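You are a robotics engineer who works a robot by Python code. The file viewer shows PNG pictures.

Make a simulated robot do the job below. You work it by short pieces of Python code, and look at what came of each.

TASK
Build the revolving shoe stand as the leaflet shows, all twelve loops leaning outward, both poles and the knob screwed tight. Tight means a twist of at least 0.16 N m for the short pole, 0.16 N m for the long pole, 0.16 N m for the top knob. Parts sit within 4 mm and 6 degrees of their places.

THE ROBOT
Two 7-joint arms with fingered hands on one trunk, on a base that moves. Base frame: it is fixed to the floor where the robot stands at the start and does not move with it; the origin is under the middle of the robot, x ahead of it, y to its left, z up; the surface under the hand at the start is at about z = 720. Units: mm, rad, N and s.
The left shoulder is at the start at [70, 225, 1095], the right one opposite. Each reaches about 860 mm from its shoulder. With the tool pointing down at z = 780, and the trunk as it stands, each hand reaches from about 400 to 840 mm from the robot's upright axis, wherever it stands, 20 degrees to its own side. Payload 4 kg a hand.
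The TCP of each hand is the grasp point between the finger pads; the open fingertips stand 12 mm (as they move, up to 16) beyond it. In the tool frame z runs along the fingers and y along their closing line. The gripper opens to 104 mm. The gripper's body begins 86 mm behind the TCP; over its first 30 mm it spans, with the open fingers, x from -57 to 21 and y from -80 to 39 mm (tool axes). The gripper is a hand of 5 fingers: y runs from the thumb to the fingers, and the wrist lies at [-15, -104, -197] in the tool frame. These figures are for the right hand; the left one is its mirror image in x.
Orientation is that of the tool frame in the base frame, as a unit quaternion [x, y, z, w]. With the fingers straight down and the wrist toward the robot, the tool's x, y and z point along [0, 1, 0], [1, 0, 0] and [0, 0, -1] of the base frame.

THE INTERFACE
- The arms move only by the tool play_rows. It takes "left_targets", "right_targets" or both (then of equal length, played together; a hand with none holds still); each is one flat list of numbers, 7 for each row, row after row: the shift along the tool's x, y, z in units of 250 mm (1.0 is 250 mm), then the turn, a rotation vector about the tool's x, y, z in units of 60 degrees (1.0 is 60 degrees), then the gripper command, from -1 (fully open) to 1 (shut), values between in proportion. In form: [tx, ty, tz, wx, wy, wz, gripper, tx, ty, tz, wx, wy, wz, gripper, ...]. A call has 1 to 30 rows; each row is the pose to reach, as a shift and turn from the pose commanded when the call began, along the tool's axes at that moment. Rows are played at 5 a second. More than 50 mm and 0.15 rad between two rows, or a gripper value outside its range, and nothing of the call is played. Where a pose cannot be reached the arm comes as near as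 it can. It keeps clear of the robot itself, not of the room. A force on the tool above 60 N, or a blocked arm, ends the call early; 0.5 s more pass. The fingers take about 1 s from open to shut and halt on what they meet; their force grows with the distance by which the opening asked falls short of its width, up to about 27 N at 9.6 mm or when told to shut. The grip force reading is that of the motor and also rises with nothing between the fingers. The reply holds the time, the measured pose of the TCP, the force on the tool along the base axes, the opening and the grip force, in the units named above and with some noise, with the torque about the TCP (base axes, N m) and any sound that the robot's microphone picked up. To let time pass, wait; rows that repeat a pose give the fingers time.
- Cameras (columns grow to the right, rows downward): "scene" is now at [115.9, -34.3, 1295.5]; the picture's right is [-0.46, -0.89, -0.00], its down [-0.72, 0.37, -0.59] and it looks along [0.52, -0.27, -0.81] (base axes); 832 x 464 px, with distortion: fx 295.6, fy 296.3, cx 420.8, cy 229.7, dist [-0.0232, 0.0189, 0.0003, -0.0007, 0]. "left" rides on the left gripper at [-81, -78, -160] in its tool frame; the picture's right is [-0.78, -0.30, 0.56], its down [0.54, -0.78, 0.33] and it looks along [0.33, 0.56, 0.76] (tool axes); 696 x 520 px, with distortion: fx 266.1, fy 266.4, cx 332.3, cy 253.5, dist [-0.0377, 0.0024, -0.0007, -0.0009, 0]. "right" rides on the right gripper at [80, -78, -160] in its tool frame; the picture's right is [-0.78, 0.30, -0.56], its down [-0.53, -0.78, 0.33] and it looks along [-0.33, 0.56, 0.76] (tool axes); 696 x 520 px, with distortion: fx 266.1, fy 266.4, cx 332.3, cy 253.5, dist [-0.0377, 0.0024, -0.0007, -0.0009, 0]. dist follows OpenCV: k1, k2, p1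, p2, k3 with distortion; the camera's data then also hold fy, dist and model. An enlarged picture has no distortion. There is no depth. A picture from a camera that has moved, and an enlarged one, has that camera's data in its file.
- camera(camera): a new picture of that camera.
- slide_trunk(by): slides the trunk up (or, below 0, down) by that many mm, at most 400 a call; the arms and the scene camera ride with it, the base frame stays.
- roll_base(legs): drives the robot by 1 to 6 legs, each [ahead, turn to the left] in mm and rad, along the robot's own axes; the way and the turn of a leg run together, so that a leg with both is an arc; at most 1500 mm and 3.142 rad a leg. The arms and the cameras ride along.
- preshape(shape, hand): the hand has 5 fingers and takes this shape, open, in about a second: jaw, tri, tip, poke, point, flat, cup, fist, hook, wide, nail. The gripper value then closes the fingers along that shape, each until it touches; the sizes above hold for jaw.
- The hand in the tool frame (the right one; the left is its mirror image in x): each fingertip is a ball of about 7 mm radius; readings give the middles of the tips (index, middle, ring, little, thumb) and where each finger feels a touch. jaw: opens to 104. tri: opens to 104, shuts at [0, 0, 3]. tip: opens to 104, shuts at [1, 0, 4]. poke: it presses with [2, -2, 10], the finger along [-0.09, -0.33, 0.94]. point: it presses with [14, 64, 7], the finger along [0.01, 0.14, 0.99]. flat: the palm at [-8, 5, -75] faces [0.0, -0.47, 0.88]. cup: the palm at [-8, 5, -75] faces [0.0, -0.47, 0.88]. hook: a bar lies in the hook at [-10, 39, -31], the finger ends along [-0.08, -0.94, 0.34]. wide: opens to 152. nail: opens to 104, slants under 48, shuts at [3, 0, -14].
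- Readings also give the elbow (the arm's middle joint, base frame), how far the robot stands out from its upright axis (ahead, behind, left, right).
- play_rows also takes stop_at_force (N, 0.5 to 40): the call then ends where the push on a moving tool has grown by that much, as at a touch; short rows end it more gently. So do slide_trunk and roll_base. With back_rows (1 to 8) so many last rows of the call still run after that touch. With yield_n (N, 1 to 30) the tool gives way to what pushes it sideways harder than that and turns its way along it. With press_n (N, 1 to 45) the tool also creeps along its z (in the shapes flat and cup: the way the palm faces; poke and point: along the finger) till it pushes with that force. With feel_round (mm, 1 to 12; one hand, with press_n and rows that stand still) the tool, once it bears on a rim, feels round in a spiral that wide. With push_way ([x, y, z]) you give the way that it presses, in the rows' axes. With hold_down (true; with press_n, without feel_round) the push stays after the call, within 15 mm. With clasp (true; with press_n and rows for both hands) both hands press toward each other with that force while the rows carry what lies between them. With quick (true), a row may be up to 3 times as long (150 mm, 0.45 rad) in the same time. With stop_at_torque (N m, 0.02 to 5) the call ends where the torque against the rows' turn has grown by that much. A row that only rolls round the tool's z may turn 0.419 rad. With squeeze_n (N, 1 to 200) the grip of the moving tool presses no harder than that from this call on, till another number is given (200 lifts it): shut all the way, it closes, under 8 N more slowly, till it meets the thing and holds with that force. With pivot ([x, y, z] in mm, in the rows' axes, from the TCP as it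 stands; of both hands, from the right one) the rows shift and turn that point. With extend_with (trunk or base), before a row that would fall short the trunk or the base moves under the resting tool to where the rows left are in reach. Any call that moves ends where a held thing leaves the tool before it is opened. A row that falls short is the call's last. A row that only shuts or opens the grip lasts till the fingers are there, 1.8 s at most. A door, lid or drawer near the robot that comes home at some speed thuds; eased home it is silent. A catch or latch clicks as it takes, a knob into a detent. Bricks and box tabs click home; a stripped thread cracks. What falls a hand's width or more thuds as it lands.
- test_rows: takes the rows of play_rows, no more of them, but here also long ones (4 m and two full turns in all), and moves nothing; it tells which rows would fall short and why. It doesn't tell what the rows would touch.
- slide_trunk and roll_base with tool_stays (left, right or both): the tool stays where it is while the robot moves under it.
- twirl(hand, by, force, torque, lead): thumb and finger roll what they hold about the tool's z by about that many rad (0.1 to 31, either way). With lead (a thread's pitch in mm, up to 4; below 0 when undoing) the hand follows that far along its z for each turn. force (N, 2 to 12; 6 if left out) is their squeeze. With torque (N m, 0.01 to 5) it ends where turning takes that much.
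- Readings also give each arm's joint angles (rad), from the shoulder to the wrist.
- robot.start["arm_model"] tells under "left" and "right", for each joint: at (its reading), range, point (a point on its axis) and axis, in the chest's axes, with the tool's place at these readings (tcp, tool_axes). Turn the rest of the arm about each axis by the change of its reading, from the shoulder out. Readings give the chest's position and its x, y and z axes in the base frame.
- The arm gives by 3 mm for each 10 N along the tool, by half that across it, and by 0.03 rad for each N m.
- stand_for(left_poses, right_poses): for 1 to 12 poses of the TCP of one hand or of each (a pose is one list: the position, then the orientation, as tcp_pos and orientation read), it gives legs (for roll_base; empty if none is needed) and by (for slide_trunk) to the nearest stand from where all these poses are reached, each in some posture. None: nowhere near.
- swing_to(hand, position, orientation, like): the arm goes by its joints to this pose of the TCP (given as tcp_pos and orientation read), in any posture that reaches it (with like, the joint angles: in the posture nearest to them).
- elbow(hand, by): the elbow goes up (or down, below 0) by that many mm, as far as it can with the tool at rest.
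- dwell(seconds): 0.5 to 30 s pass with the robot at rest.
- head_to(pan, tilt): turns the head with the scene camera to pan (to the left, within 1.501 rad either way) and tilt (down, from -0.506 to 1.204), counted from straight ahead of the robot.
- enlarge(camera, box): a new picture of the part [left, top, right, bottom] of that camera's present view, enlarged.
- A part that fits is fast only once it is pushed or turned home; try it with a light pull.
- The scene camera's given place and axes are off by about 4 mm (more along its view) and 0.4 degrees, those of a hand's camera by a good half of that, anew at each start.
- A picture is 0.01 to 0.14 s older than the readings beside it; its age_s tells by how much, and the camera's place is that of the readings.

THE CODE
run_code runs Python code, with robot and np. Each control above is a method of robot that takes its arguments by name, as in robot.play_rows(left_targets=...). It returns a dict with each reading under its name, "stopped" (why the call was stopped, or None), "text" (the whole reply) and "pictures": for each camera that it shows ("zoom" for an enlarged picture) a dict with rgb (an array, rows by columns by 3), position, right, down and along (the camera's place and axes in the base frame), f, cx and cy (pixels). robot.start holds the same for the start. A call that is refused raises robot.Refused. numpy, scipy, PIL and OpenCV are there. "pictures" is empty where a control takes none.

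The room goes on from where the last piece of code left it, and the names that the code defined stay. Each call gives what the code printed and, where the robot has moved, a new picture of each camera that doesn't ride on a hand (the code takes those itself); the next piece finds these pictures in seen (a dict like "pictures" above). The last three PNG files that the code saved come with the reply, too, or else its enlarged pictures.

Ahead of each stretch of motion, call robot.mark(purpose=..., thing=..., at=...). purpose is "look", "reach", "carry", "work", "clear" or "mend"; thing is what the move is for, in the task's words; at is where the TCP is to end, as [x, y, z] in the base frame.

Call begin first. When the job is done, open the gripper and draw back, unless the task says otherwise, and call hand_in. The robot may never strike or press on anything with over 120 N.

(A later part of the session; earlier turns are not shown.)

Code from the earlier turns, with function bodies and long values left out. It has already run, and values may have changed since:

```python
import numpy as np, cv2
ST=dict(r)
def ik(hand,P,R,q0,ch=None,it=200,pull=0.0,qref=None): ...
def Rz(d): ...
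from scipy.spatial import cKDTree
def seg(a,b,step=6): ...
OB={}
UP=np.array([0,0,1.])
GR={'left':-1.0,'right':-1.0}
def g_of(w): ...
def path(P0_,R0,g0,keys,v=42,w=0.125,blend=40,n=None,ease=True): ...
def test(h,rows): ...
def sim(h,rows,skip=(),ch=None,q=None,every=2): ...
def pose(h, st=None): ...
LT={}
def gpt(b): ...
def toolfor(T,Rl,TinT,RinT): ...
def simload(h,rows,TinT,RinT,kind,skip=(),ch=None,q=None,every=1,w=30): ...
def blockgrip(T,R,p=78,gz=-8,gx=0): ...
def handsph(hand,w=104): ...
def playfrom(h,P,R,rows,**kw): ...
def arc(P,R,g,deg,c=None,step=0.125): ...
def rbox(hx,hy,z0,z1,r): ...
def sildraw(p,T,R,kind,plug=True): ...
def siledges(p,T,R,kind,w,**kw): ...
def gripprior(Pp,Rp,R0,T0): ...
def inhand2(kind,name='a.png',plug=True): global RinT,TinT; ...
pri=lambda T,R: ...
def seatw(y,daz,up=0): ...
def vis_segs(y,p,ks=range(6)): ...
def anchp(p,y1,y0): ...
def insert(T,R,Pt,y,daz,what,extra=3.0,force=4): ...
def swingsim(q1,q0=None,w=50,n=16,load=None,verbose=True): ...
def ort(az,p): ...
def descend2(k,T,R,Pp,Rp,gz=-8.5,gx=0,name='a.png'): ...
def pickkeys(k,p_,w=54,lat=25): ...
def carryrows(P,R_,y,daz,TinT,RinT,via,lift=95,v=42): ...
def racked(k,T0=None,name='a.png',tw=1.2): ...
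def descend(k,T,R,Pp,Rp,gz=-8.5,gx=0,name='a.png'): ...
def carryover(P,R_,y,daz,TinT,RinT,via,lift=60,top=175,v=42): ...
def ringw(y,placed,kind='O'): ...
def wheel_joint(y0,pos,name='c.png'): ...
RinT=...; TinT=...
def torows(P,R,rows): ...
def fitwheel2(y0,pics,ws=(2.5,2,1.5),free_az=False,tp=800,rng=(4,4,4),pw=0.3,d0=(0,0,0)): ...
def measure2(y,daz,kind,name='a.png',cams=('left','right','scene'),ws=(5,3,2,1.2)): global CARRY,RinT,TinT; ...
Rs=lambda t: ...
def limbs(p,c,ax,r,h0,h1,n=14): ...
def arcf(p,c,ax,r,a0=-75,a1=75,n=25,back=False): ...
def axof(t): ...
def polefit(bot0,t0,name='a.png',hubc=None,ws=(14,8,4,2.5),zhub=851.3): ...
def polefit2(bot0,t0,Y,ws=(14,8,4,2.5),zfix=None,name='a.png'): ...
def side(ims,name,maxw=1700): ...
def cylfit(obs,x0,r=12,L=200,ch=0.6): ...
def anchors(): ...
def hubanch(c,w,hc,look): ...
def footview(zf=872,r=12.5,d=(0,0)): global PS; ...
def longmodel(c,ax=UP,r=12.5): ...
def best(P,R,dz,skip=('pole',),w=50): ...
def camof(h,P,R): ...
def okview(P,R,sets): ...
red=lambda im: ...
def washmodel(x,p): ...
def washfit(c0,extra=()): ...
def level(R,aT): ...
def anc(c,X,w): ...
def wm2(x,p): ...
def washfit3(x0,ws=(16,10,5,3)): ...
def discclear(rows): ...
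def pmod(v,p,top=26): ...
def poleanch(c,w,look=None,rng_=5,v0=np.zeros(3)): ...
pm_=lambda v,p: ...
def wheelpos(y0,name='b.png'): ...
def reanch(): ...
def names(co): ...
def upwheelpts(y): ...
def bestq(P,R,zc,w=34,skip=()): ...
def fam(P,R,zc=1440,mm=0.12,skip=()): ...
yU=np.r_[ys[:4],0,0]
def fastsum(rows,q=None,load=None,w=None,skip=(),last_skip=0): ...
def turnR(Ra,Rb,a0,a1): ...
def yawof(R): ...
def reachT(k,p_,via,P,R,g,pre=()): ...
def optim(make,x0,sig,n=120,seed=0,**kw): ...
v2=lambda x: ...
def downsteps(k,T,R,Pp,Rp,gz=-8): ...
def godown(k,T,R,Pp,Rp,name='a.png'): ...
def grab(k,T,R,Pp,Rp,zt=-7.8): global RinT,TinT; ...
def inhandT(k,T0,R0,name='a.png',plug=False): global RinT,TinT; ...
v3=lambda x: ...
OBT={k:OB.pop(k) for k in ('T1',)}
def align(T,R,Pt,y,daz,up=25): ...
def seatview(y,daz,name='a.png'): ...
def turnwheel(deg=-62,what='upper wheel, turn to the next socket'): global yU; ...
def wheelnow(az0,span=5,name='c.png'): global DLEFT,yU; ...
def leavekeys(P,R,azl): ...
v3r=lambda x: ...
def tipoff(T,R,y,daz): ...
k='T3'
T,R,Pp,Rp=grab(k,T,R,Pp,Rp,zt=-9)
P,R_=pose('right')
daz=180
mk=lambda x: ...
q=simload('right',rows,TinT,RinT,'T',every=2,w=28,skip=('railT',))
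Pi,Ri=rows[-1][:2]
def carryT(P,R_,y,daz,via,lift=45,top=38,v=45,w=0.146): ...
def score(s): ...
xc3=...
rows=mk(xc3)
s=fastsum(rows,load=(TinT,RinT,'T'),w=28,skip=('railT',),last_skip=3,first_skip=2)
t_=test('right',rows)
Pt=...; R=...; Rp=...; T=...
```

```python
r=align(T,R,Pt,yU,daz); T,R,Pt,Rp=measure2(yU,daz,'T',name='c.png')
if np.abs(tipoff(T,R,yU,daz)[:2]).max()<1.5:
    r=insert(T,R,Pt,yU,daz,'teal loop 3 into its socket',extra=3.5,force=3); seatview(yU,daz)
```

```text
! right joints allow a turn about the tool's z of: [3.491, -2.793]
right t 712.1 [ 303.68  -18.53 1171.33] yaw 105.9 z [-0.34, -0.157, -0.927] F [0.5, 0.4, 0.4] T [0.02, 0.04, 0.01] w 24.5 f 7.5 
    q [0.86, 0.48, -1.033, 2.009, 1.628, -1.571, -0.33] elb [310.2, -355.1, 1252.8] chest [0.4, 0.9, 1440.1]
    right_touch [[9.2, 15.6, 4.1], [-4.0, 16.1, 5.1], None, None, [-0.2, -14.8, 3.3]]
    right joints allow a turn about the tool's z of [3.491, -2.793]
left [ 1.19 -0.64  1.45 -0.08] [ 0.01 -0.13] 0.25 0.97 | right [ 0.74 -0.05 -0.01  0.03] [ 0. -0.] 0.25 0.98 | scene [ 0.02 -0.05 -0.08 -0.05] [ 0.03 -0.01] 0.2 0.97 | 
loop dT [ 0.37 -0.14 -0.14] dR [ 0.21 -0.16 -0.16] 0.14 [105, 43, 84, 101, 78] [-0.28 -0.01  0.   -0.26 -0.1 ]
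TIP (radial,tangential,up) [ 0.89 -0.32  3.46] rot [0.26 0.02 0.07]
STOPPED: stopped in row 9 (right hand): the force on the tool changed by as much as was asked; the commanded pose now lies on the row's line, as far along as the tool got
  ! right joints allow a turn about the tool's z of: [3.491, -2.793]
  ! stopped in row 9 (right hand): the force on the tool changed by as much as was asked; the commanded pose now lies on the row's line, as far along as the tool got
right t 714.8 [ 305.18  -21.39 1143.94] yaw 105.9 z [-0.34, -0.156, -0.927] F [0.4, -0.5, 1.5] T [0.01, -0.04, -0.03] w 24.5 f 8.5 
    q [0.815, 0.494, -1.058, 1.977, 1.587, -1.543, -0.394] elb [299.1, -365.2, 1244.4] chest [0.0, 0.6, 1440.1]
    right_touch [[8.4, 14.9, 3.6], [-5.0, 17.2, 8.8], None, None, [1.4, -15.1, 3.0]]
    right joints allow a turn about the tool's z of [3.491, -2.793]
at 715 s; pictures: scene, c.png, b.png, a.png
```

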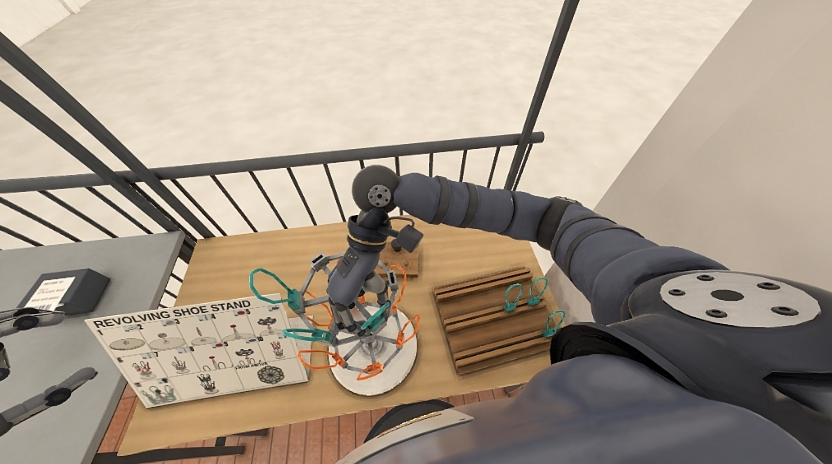

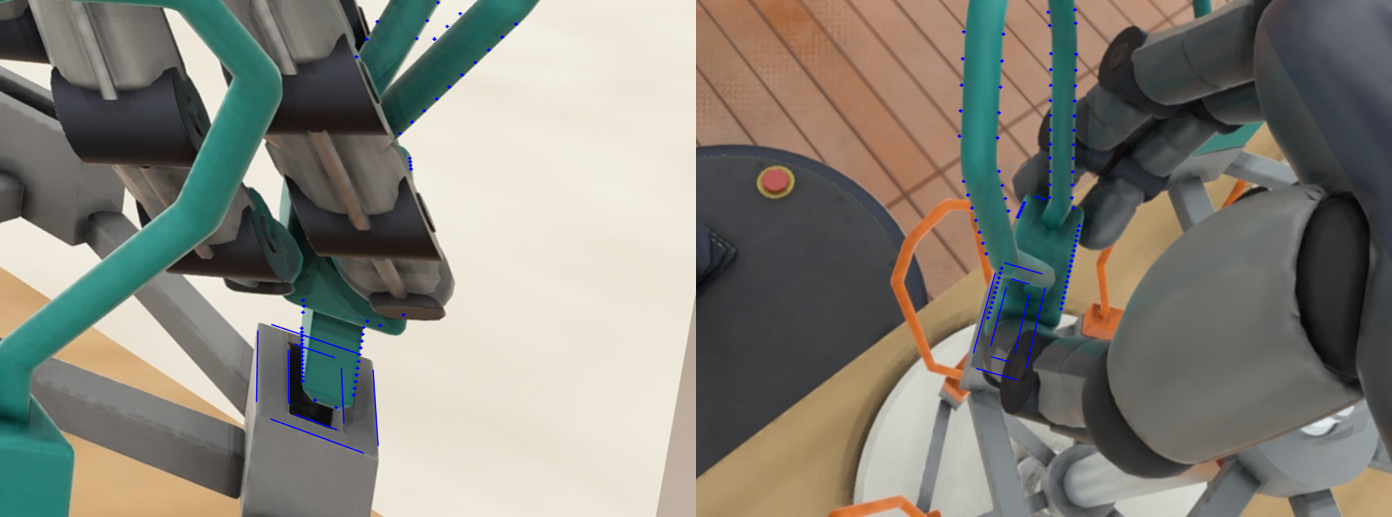

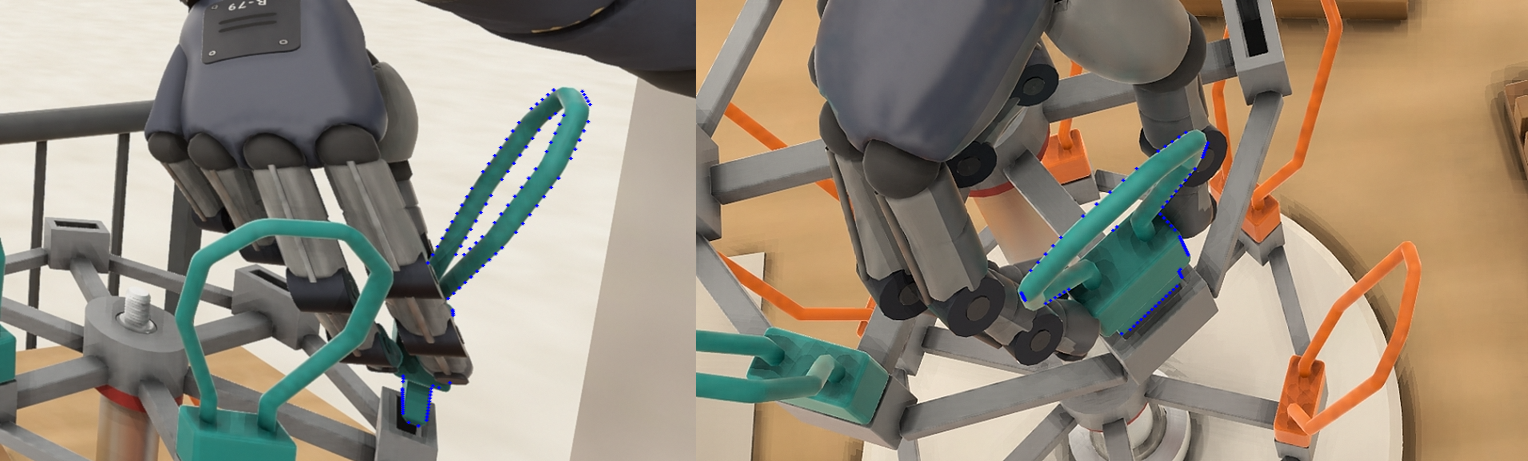

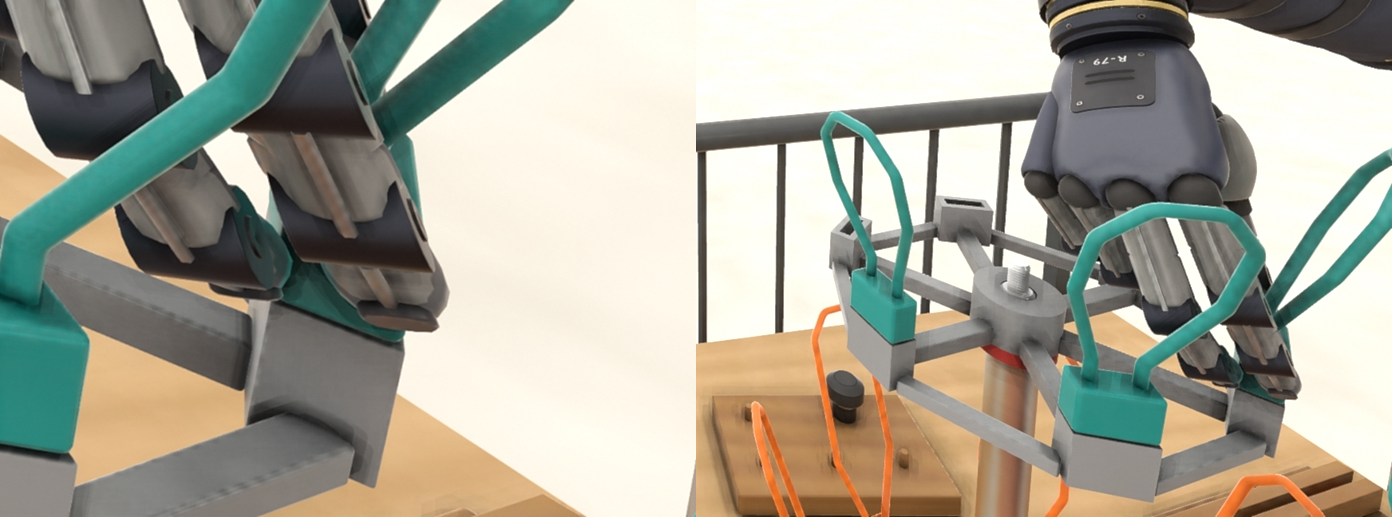

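```python
placedU=[60,120,180]; FULL=[1,2,3]
if turnwheel(-62):
    wheelnow(yU[3]-60)
    P,R=pose('right'); azl=yU[3]+180; k='T4'; pk=62
    mk=lambda x:reachT(k,pk,v3r(x),P,R,GR['right'],pre=leavekeys(P,R,azl))
    xr4=optim(mk,[450,-85,1205,0.19,424,-170,1060,0.41,260,-300,930,0.76],[22,22,22,.08]*3,n=160,last_skip=4,first_skip=3)
    rows=mk(xr4); sim('right',rows,every=2); Pg,Rg=blockgrip(*LT[k],p=pk); t_=test('right',rows+[(Pg+UP*20,Rg,0),(Pg,Rg,0)])
```

```text
{'pen': 0.0, 'L': 89, 'n': 11, 'err': np.float64(0.0), 'marg': 0.26, 'hand': (26, 'pole', 'finger', 0), 'load': (999,), 'dq': np.float64(0.13), 'q': array([ 0.62,  0.41, -1.07,  2.26,  0.73, -1.39,  0.8 ]), 'elb': array([ 262., -336., 1194.])}
every row is in reach
right fingertips at the last pose, as now bent (base frame): [[328.0, 89.0, 1142.0], [339.0, 76.0, 1136.0], [352.0, 32.0, 1196.0], [361.0, 22.0, 1196.0], [304.0, 55.0, 1143.0]]
  ! right joints allow a turn about the tool's z of: [1.92, -3.84]
right t 718.4 [ 319.98   68.12 1142.96] yaw 43.6 z [-0.302, 0.231, -0.925] F [0.3, 0.4, 0.5] T [-0.03, 0.02, 0.01] w 33.0 f 0.0 
    q [0.613, 0.4, -1.063, 2.248, 0.728, -1.393, 0.794] elb [261.1, -332.6, 1191.8] chest [0.2, 0.8, 1440.1]
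    right joints allow a turn about the tool's z of [1.92, -3.84]
wheel [ 386.82   10.67 1126.3   -39.24] tilt [1.04 2.17] left [ 1.37 -1.35  1.55] 0.25 0.94
[444.73, -72.54, 1223.86, 0.14, 452.82, -175.36, 1077.81, 0.41, 259.12, -318.25, 920.56, 0.83] {'pen': 0.06, 'L': 888, 'n': 26, 'err': np.float64(0.0), 'marg': 0.14, 'hand': (42, 'T4', 'finger', 21), 'load': (999,), 'dq': np.float64(0.17), 'q': array([-0.77,  0.46, -0.07,  1.62, -0.68, -0.91,  2.75]), 'elb': array([-116., -372., 1214.])} 28
0 [ 324.   65. 1157.] e0 [ 0.64  0.4  -1.04  2.26  0.77 -1.42  0.8 ] [ 267. -334. 1197.] [(5, 'ringU', 'thumb'), (21, 'wheelU', 'finger')]
2 [ 360.   28. 1198.] e0 [ 0.71  0.48 -0.89  2.28  0.92 -1.47  0.81] [ 280. -359. 1221.] [(38, 'pole', 'finger'), (49, 'ringU', 'finger')]
4 [ 415.  -38. 1214.] e0 [ 0.7   0.64 -0.73  2.25  1.01 -1.44  0.81] [ 263. -407. 1242.] [(58, 'ringU', 'finger'), (69, 'wheelU', 'finger')]
6 [ 445.  -91. 1196.] e0 [ 0.59  0.77 -0.65  2.24  0.93 -1.35  0.89] [ 226. -442. 1245.] [(62, 'wheelU', 'finger'), (91, 'ringU', 'finger')]
8 [ 449. -132. 1140.] e0 [ 0.35  0.85 -0.61  2.27  0.67 -1.23  1.09] [ 169. -462. 1233.] [(45, 'wheelU', 'thumb'), (83, 'wall', 'upper')]
10 [ 442. -172. 1086.] e0 [ 0.11  0.87 -0.56  2.27  0.37 -1.15  1.33] [ 116. -468. 1222.] [(65, 'wall', 'upper'), (69, 'ring', 'thumb')]
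12 [ 407. -209. 1040.] e0 [-0.18  0.85 -0.48  2.29  0.04 -1.13  1.61] [  53. -465. 1216.] [(51, 'wall', 'upper'), (78, 'ring', 'thumb')]
14 [ 356. -247.  999.] e0 [-0.46  0.77 -0.41  2.28 -0.28 -1.13  1.87] [ -16. -449. 1216.] [(50, 'wall', 'upper'), (98, 'ring', 'thumb')]
16 [ 306. -284.  959.] e0 [-0.66  0.65 -0.34  2.2  -0.53 -1.12  2.12] [ -75. -418. 1218.] [(64, 'wall', 'upper'), (107, 'T5', 'finger')]
18 [ 258. -330.  928.] e0 [-0.8   0.56 -0.25  2.12 -0.66 -1.1   2.35] [-114. -397. 1231.] [(76, 'wall', 'upper'), (85, 'T5', 'finger')]
20 [ 217. -402.  925.] e0 [-0.95  0.59 -0.09  2.08 -0.62 -1.04  2.52] [-138. -408. 1265.] [(43, 'T4', 'finger'), (59, 'wall', 'upper')]
22 [ 189. -462.  896.] e0 [-0.95  0.56 -0.01  1.93 -0.59 -0.99  2.65] [-141. -401. 1261.] [(28, 'T4', 'finger'), (65, 'wall', 'upper')]
24 [ 186. -473.  835.] e0 [-0.8   0.48 -0.06  1.68 -0.66 -0.93  2.73] [-121. -376. 1221.] [(14, 'T4', 'finger'), (58, 'railT', 'finger')]
25 [ 186. -473.  823.] e0 [-0.77  0.46 -0.07  1.62 -0.68 -0.91  2.75] [-116. -372. 1214.] [(13, 'T4', 'finger'), (45, 'railT', 'finger')]
every row is in reach
right fingertips at the last pose, as now bent (base frame): [[212.0, -502.0, 781.0], [197.0, -500.0, 772.0], [159.0, -462.0, 817.0], [147.0, -459.0, 817.0], [211.0, -452.0, 777.0]]
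at 718 s; pictures: scene, c.png
```

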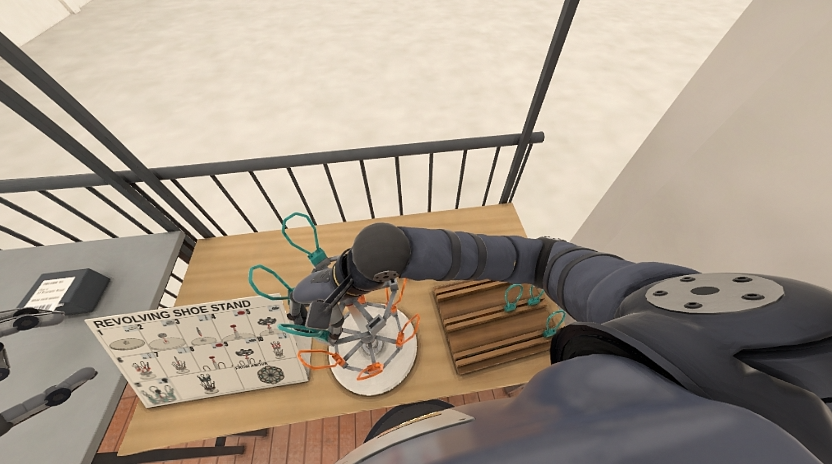

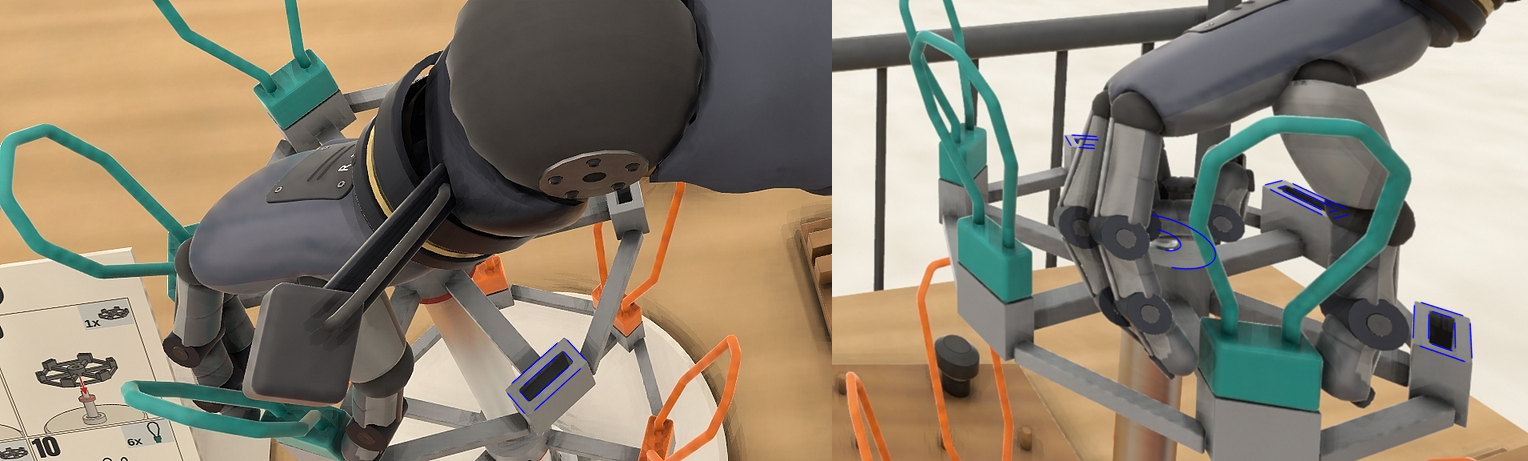

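```python
robot.mark(purpose='reach',thing='teal loop 4',at=[float(v) for v in Pg])
r=playfrom('right',P,R,[(P,R,g_of(42))]+rows); T,R,Pp,Rp=racked(k,name=None); wheelnow(yU[3],span=3)
if not r['stopped']:
    o=godown(k,T,R,Pp,Rp)
    if o: T,R,Pp,Rp=o
```

```text
! right joints allow a turn about the tool's z of: [3.665, -4.014]
right t 724.5 [ 188.66 -475.98  824.83] yaw -98.7 z [0.473, -0.076, -0.878] F [0.5, -0.6, 0.1] T [0.06, 0.03, -0.02] w 53.0 f 0.0 
    q [-0.771, 0.403, 0.002, 1.625, -0.7, -0.853, 2.686] elb [-120.7, -359.0, 1209.3] chest [-0.1, -0.7, 1440.7]
    right joints allow a turn about the tool's z of [3.665, -4.014]
dT [-1.01 -2.01  0.01] dR [ 0.48  0.09 -0.88] 0.18 [147, 132] [-0.02 -0.03] 
tips [[-4.3, -35.8, 42.8], [-20.6, -36.8, 34.5], [-14.4, 32.9, 39.4]]
wheel [ 386.47   10.65 1126.69  -38.1 ] tilt [0.62 2.17] left [ 1.2  -0.77  1.54] 0.24 0.97
d [ 13.6   0.  -47.1] clear [np.float64(7.0), np.float64(7.3), np.float64(6.9), np.float64(3.5), np.float64(2.0)]
  ! right joints allow a turn about the tool's z of: [3.665, -0.524]
right t 727.1 [ 201.58 -475.82  778.44] yaw -98.7 z [0.472, -0.076, -0.878] F [-0.2, -0.3, -0.3] T [0.03, -0.02, -0.01] w 40.8 f 0.1 
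    q [-0.63, 0.314, 0.024, 1.403, -0.806, -0.744, 2.704] elb [-93.7, -326.1, 1174.5] chest [-0.2, 1.0, 1441.0]
    right joints allow a turn about the tool's z of [3.665, -0.524]
dT [-0.04  0.2  -0.24] dR [-0.01  0.04 -0.  ] 0.19 [140, 114] [-0.08  0.11] 
tips [[8.4, -26.6, -4.1], [-7.6, -27.2, -13.3], [-1.5, 28.2, -6.7]]
at 727 s; pictures: scene, c.png, a.png
```

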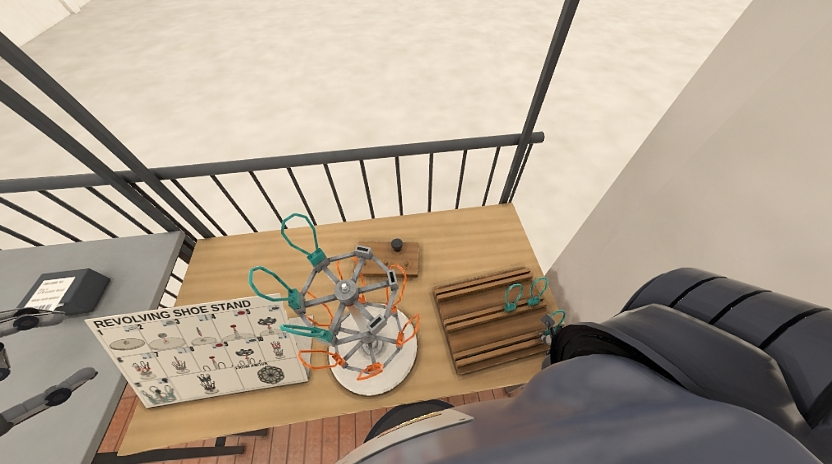

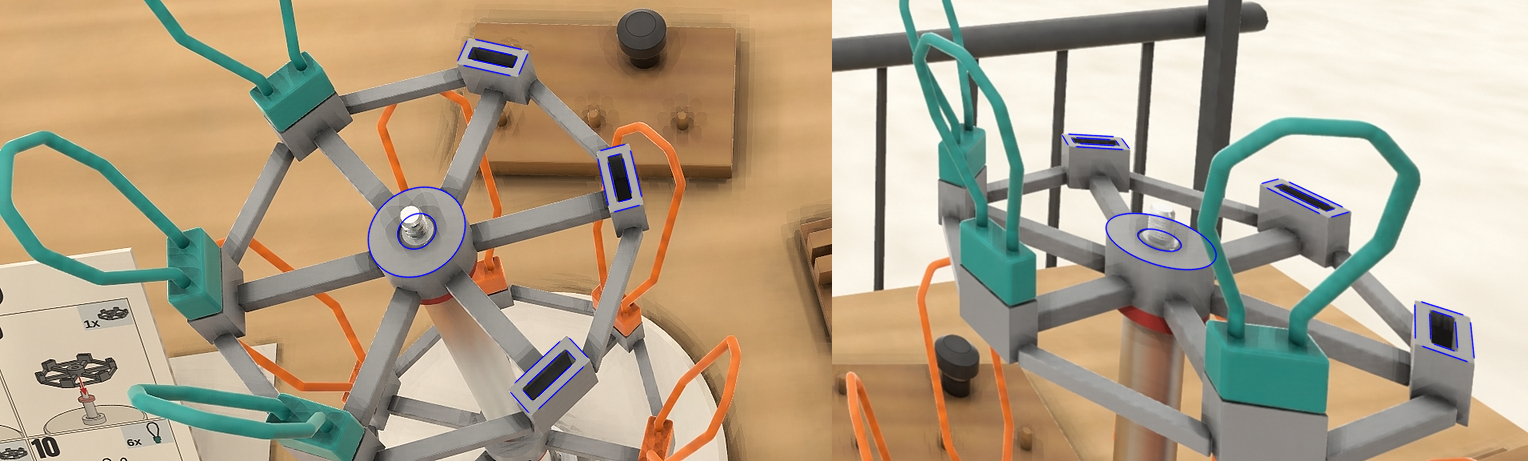

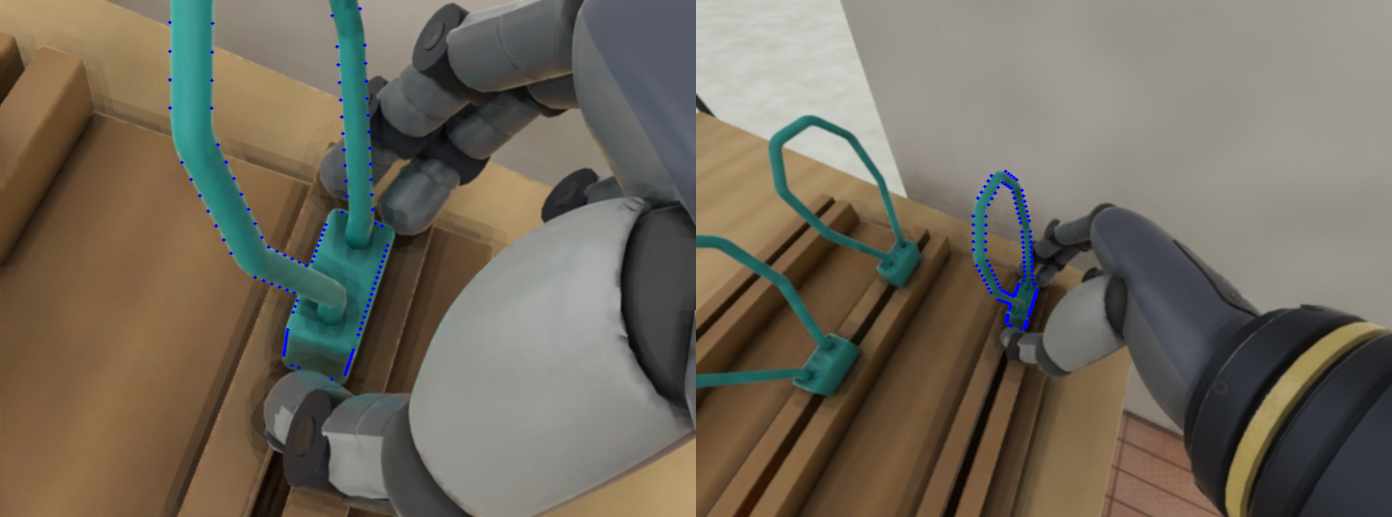

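```python
T,R,Pp,Rp=grab(k,T,R,Pp,Rp,zt=-9.5)
OBT[k]=OB.pop(k); P,R_=pose('right'); daz=240
mk=lambda x:carryT(P,R_,yU,daz,v3(x))
xc4=optim(mk,[260,-370,915,0.12,455,-160,1084,0.4,377,-109,1234,0.81],[18,18,18,.05]*3,n=200,load=(TinT,RinT,'T'),w=28,skip=('railT',),last_skip=3,first_skip=2)
rows=mk(xc4); q=simload('right',rows,TinT,RinT,'T',every=2,w=28,skip=('railT',)); t_=test('right',rows)
```

```text
corr [ 0.2 -0.4 -1.5]
  ! right joints allow a turn about the tool's z of: [3.665, -0.524]
right t 728.4 [ 202.36 -475.44  777.52] yaw -98.6 z [0.473, -0.077, -0.878] F [0.1, -0.8, 1.7] T [-0.01, 0.04, 0.04] w 29.0 f 7.4 
    q [-0.625, 0.312, 0.023, 1.396, -0.812, -0.742, 2.705] elb [-97.3, -328.9, 1175.2] chest [-0.1, 0.9, 1441.0]
    right_touch [[8.5, 15.0, 4.0], [-9.2, 16.8, 5.8], None, None, [-0.2, -16.0, 3.3]]
    right joints allow a turn about the tool's z of [3.665, -0.524]
[[8.8, 19.7, 3.6], [-8.2, 21.2, 3.2], [-24.8, -7.6, -57.1], [-35.6, -8.0, -64.4], [-0.5, -21.1, 2.4]]
dT [-0.49 -0.76 -1.25] dR [0.63 0.14 1.6 ] 0.21 [130, 101, 134] [-0.08  0.1   0.02] 
tips [[7.8, -19.5, -4.1], [-7.3, -20.7, -11.9], [0.0, 21.5, -8.0]]
[293.32, -343.04, 921.83, 0.12, 438.68, -160.41, 1087.2, 0.37, 412.34, -95.5, 1214.21, 0.84] {'pen': 0.01, 'L': 797, 'n': 30, 'err': np.float64(0.1), 'marg': 0.19, 'hand': (44, 'wall', 'upper', 15), 'load': (38, 'wheelU', 20), 'dq': np.float64(0.2), 'q': array([ 0.88,  0.44, -1.03,  1.88,  1.78, -1.65, -0.39]), 'elb': array([ 317., -344., 1255.])} 54
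0 [ 202. -475.  792.] e0 [-0.66  0.33  0.03  1.47 -0.77 -0.77  2.67] [-102. -331. 1182.] (75, 'railM', 'finger') ((75, 'railM'), 754)
2 [ 224. -444.  846.] e0 [-0.76  0.37  0.01  1.73 -0.69 -0.86  2.52] [-123. -345. 1204.] (76, 'T6', 'finger') ((77, 'T6'), 808)
4 [ 267. -381.  893.] e0 [-0.76  0.42 -0.09  1.94 -0.65 -0.94  2.34] [-120. -359. 1210.] (55, 'T5', 'finger') ((58, 'T5'), 855)
6 [ 311. -321.  942.] e0 [-0.71  0.52 -0.19  2.11 -0.56 -1.    2.13] [ -98. -385. 1209.] (78, 'T5', 'finger') ((74, 'T5'), 904)
8 [ 357. -263.  994.] e0 [-0.56  0.65 -0.29  2.25 -0.36 -1.05  1.89] [ -50. -421. 1206.] (68, 'wall', 'upper') ((130, 'ring'), 956)
10 [ 402. -206. 1046.] e0 [-0.29  0.76 -0.41  2.32 -0.08 -1.11  1.64] [  23. -444. 1201.] (64, 'wall', 'upper') ((75, 'ring'), 1008)
12 [ 431. -164. 1087.] e0 [-0.02  0.84 -0.5   2.31  0.25 -1.09  1.41] [  88. -461. 1212.] (64, 'wall', 'upper') ((45, 'ring'), 1049)
14 [ 433. -147. 1113.] e0 [ 0.15  0.95 -0.56  2.28  0.6  -0.97  1.15] [ 123. -485. 1246.] (49, 'wall', 'upper') ((54, 'ring'), 1075)
16 [ 429. -136. 1135.] e0 [ 0.34  1.03 -0.65  2.21  0.99 -0.9   0.79] [ 151. -498. 1275.] (44, 'wall', 'upper') ((48, 'wheelU'), 1096)
18 [ 424. -125. 1156.] e0 [ 0.51  1.   -0.71  2.12  1.35 -0.97  0.4 ] [ 181. -493. 1285.] (48, 'wheelU', 'finger') ((43, 'wheelU'), 1118)
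20 [ 420. -114. 1178.] e0 [ 0.66  0.91 -0.75  2.    1.58 -1.15  0.1 ] [ 217. -474. 1282.] (52, 'wheelU', 'finger') ((38, 'wheelU'), 1139)
22 [ 415. -103. 1199.] e0 [ 0.79  0.8  -0.78  1.88  1.73 -1.37 -0.12] [ 257. -447. 1282.] (63, 'wheelU', 'finger') ((41, 'wheelU'), 1161)
24 [ 389.  -80. 1214.] e0 [ 0.88  0.67 -0.84  1.84  1.81 -1.53 -0.24] [ 289. -415. 1281.] (70, 'wheelU', 'finger') ((45, 'wheelU'), 1175)
26 [ 331.  -40. 1218.] e0 [ 0.92  0.53 -0.93  1.91  1.83 -1.61 -0.27] [ 314. -374. 1272.] (70, 'pole', 'finger') ((51, 'wheelU'), 1180)
28 [ 305.  -21. 1195.] e0 [ 0.9   0.44 -1.02  1.9   1.8  -1.65 -0.35] [ 319. -346. 1259.] (39, 'ringU', 'finger') ((25, 'wheelU'), 1156)
29 [ 305.  -21. 1182.] e0 [ 0.88  0.44 -1.03  1.88  1.78 -1.65 -0.39] [ 317. -344. 1255.] (34, 'ringU', 'finger') ((12, 'wheelU'), 1143)
every row is in reach
right fingertips at the last pose, as now bent (base frame): [[292.0, -4.0, 1180.0], [306.0, 2.0, 1172.0], [358.0, -8.0, 1217.0], [370.0, -4.0, 1217.0], [314.0, -40.0, 1178.0]]
at 728 s; pictures: scene, a.png
```

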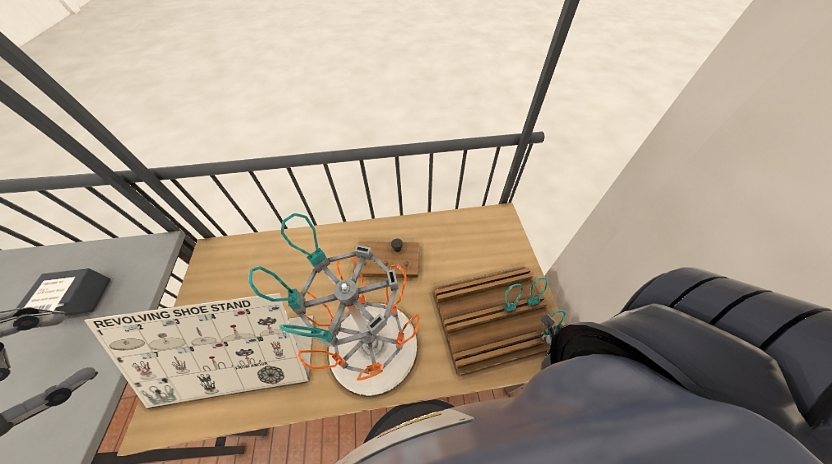

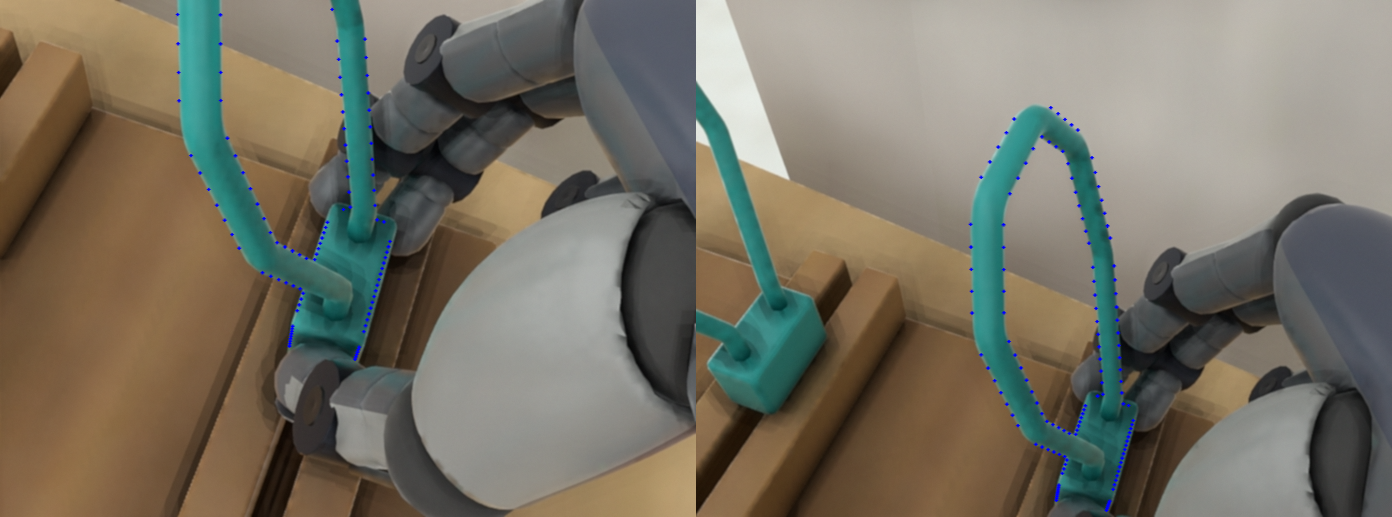

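```python
robot.mark(purpose='carry',thing='teal loop 4',at=[float(v) for v in rows[-1][0]-UP*35])
r=playfrom('right',P,R_,[(P+UP*4,R_,1),rows[0]])
if 23<ST['right_width']<30 and ST['right_finger_force']>5:
    r=playfrom('right',rows[0][0],rows[0][1],[((rows[0][0]*0.55+rows[1][0]*0.45),rows[0][1],1)]+rows[1:])
    if not r['stopped']: T,R,Pt,Rp=measure2(yU,daz,'T')
```

```text
! right joints allow a turn about the tool's z of: [3.665, -0.698]
right t 729.2 [ 201.46 -475.3   791.06] yaw -98.6 z [0.472, -0.076, -0.879] F [-0.2, 0.5, -1.0] T [-0.02, 0.0, 0.0] w 28.3 f 6.7 
    q [-0.66, 0.321, 0.035, 1.466, -0.771, -0.766, 2.665] elb [-100.0, -331.0, 1182.0] chest [-0.5, 0.8, 1441.0]
    right_touch [[8.9, 15.2, 4.4], [-7.8, 16.6, 3.7], None, None, [-0.4, -15.9, 3.3]]
    right joints allow a turn about the tool's z of [3.665, -0.698]
  ! right joints allow a turn about the tool's z of: [3.665, -2.443]
right t 736.1 [ 309.36  -20.15 1177.89] yaw 110.4 z [-0.467, -0.195, -0.863] F [0.5, -0.8, 0.0] T [0.0, 0.02, 0.01] w 26.9 f 7.6 
    q [0.855, 0.414, -1.004, 1.852, 1.754, -1.681, -0.4] elb [312.3, -335.0, 1245.7] chest [0.4, 0.5, 1442.3]
    right_touch [[8.3, 15.7, 3.9], [-6.8, 15.6, 4.9], None, None, [-0.3, -15.1, 3.3]]
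    right joints allow a turn about the tool's z of [3.665, -2.443]
left [ 1.24 -0.88  1.5  -0.01] [ 0.04 -0.01] 0.25 0.95 | right [ 0.46  0.56  0.17 -0.24] [-0.01 -0.  ] 0.28 0.98 | scene [ 0.04 -0.07  0.04 -0.  ] [-0.01  0.  ] 0.25 0.98 | 
loop dT [-0.05 -0.15 -1.18] dR [ 0.47 -1.28  0.81] 0.16 [100, 44, 90, 117, 116] [-0.26 -0.1   0.02 -0.24 -0.06]
TIP (radial,tangential,up) [-2.31  2.25  8.53] rot [ 0.48 -1.62  0.62]
at 736 s; pictures: scene, a.png, b.png
```

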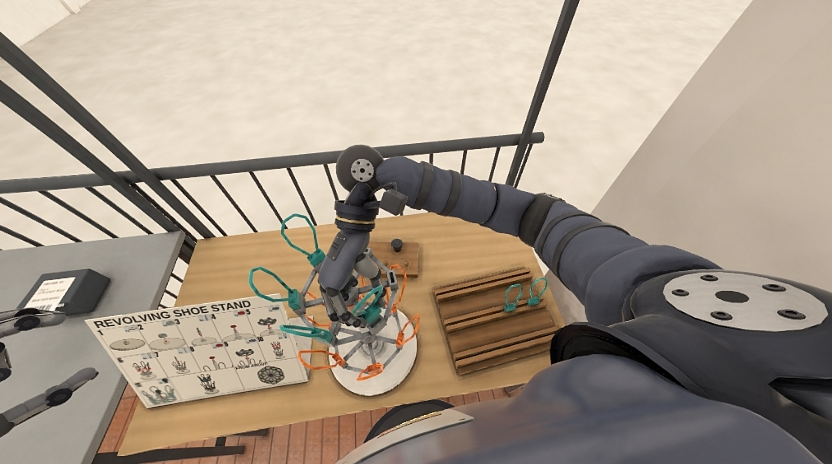

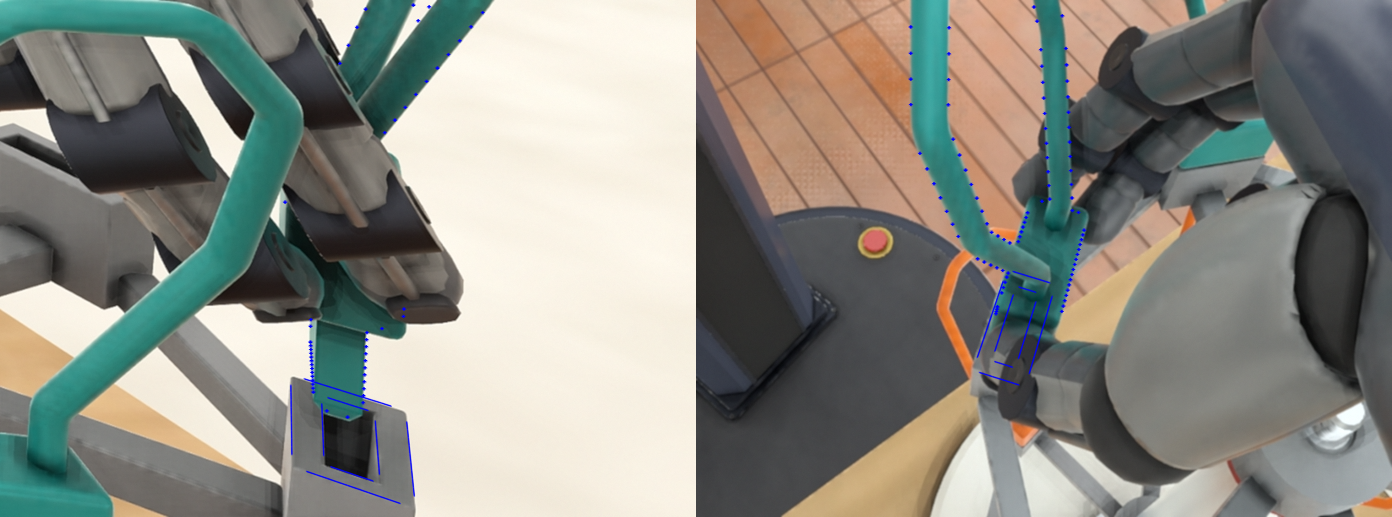

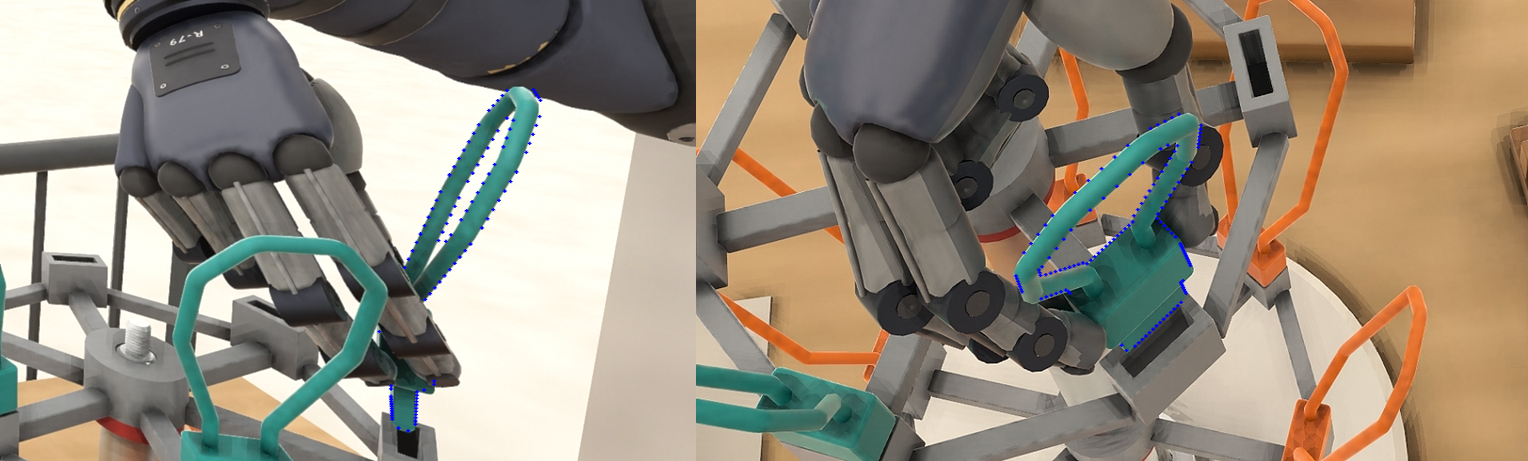

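```python
r=align(T,R,Pt,yU,daz); T,R,Pt,Rp=measure2(yU,daz,'T',name=None)
if np.abs(tipoff(T,R,yU,daz)[:2]).max()<1.5:
    r=insert(T,R,Pt,yU,daz,'teal loop 4 into its socket',extra=3.5,force=3); seatview(yU,daz)
```

```text
! right joints allow a turn about the tool's z of: [3.665, -2.618]
right t 737.1 [ 304.54  -20.89 1174.01] yaw 109.8 z [-0.452, -0.175, -0.875] F [-0.6, 0.5, -0.9] T [-0.02, 0.01, 0.01] w 26.9 f 7.5 
    q [0.836, 0.431, -1.0, 1.887, 1.737, -1.658, -0.401] elb [308.5, -343.7, 1244.2] chest [0.4, 0.9, 1442.3]
    right_touch [[8.2, 15.4, 3.9], [-6.5, 14.9, 5.0], None, None, [0.2, -16.5, 2.8]]
    right joints allow a turn about the tool's z of [3.665, -2.618]
left [ 1.23 -0.72  1.4  -0.06] [0.06 0.02] 0.26 0.95 | right [ 0.25 -0.24 -1.39 -0.07] [-0. -0.] 0.26 0.98 | scene [ 0.24 -0.02  0.03 -0.06] [ 0.01 -0.  ] 0.24 0.98 | 
loop dT [0.39 0.19 0.2 ] dR [ 0.21 -0.16  0.  ] 0.17 [99, 38, 92, 115, 108] [-0.25 -0.02  0.13 -0.18 -0.08]
TIP (radial,tangential,up) [1.34 0.87 5.13] rot [ 0.29 -0.49 -0.01]
  ! right joints allow a turn about the tool's z of: [3.665, -2.618]
right t 739.3 [ 304.73  -20.91 1145.34] yaw 109.8 z [-0.444, -0.167, -0.88] F [-1.9, -1.3, 0.4] T [-0.04, 0.02, -0.03] w 27.6 f 6.7 
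    q [0.792, 0.44, -1.023, 1.857, 1.686, -1.628, -0.475] elb [297.7, -346.7, 1235.2] chest [-0.7, -0.5, 1441.6]
    right_touch [[8.0, 15.2, 3.5], [-6.4, 15.0, 4.6], None, None, [-0.1, -15.8, 3.3]]
    right joints allow a turn about the tool's z of [3.665, -2.618]
at 739 s; pictures: scene, a.png
```

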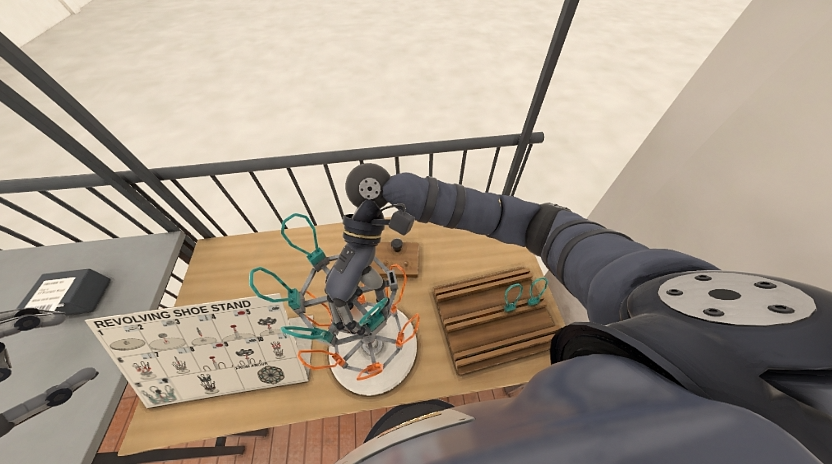

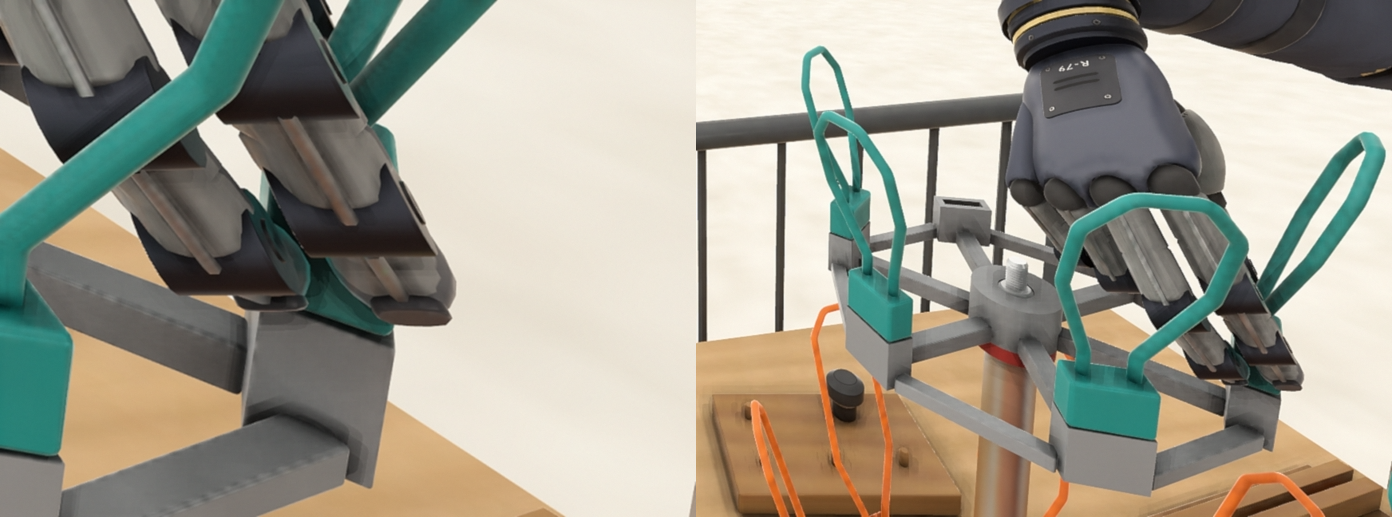

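```python
placedU=[60,120,180,240]; FULL=[1,2,3,4]; wheelnow(yU[3],span=2,name=None)
def partclear(P,R,q,ring,w=30):
    q,e,er,pts=ik('right',P,R,q); S=handsph('right',w); X=S[:,:3]@R.T+P; rad=S[:,3].copy(); rad[S[:,4]==0]=38; tr=cKDTree(ring); d=tr.query(X)[0]-rad-2.5
    fa=seg(pts[3],pts[5],10); o={n:round(d[S[:,4]==i].min()) for i,n in enumerate(['wrist','body','thumb','finger','cam'])}
    o['fore']=round((tr.query(fa)[0]-np.linspace(52,40,len(fa))-2.5).min()); o['elbz']=round(pts[3][2]); return q,o
P,R=pose('right'); q=np.array(ST['right_joint angles'])
for a in (0,-15,-30,-45,-62):
    c_=np.r_[yU[:2],0]; q,o=partclear(c_+Rz(a)@(P-c_),Rz(a)@R,q,ringw(yU+np.r_[0,0,0,a,0,0],[60,120,180],'T')); print(a,o)
for nm,yy,dz_,pl_ in(('L5',yU[3]-60,300,[60,120,180,240]),('L5 after turn',yU[3]-120,300,[60,120,180,240]),('L6',yU[3]-120,0,[60,120,180,240,300])):
    y_=np.r_[yU[:3],yy,0,0]
    for p_ in (55,62,68,75,82):
        Pq,Rq=blockgrip(*seatw(y_,dz_),p=p_); print(nm,p_,partclear(Pq,Rq,np.array(ST['right_joint angles']) if nm!='L5 after turn' else q,ringw(y_,pl_,'T'))[1])
```

```text
wheel [ 386.7    10.65 1126.31  -38.05] tilt [-1.43  1.43] left [ 2.13 -0.65  1.96] 0.25 0.96
0 {'wrist': 92, 'body': 50, 'thumb': 82, 'finger': 28, 'cam': 164, 'fore': 111, 'elbz': 1234}
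-15 {'wrist': 91, 'body': 50, 'thumb': 82, 'finger': 28, 'cam': 163, 'fore': 110, 'elbz': 1225}
-30 {'wrist': 90, 'body': 50, 'thumb': 82, 'finger': 27, 'cam': 162, 'fore': 109, 'elbz': 1217}
-45 {'wrist': 90, 'body': 49, 'thumb': 82, 'finger': 27, 'cam': 161, 'fore': 108, 'elbz': 1208}
-62 {'wrist': 89, 'body': 48, 'thumb': 82, 'finger': 26, 'cam': 161, 'fore': 107, 'elbz': 1192}
L5 55 {'wrist': 8, 'body': 36, 'thumb': 61, 'finger': 24, 'cam': 71, 'fore': 14, 'elbz': 1233}
L5 62 {'wrist': 28, 'body': 44, 'thumb': 71, 'finger': 26, 'cam': 92, 'fore': 34, 'elbz': 1234}
L5 68 {'wrist': 44, 'body': 44, 'thumb': 80, 'finger': 27, 'cam': 110, 'fore': 52, 'elbz': 1235}
L5 75 {'wrist': 61, 'body': 44, 'thumb': 83, 'finger': 27, 'cam': 130, 'fore': 73, 'elbz': 1235}
L5 82 {'wrist': 76, 'body': 45, 'thumb': 83, 'finger': 28, 'cam': 149, 'fore': 94, 'elbz': 1236}
L5 after turn 55 {'wrist': 8, 'body': 36, 'thumb': 61, 'finger': 24, 'cam': 71, 'fore': 7, 'elbz': 1194}
L5 after turn 62 {'wrist': 28, 'body': 44, 'thumb': 71, 'finger': 26, 'cam': 92, 'fore': 21, 'elbz': 1196}
L5 after turn 68 {'wrist': 44, 'body': 44, 'thumb': 80, 'finger': 27, 'cam': 110, 'fore': 32, 'elbz': 1198}
L5 after turn 75 {'wrist': 61, 'body': 44, 'thumb': 83, 'finger': 27, 'cam': 130, 'fore': 43, 'elbz': 1200}
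L5 after turn 82 {'wrist': 76, 'body': 45, 'thumb': 83, 'finger': 28, 'cam': 149, 'fore': 50, 'elbz': 1203}
L6 55 {'wrist': 8, 'body': 36, 'thumb': 12, 'finger': 24, 'cam': 56, 'fore': 14, 'elbz': 1233}
L6 62 {'wrist': 22, 'body': 38, 'thumb': 10, 'finger': 26, 'cam': 59, 'fore': 22, 'elbz': 1234}
L6 68 {'wrist': 19, 'body': 34, 'thumb': 8, 'finger': 27, 'cam': 64, 'fore': 27, 'elbz': 1235}
L6 75 {'wrist': 16, 'body': 32, 'thumb': 7, 'finger': 27, 'cam': 72, 'fore': 35, 'elbz': 1235}
L6 82 {'wrist': 13, 'body': 33, 'thumb': 9, 'finger': 28, 'cam': 82, 'fore': 45, 'elbz': 1236}
at 739 s; pictures: 7482_zoom.png, 7484_zoom.png
```

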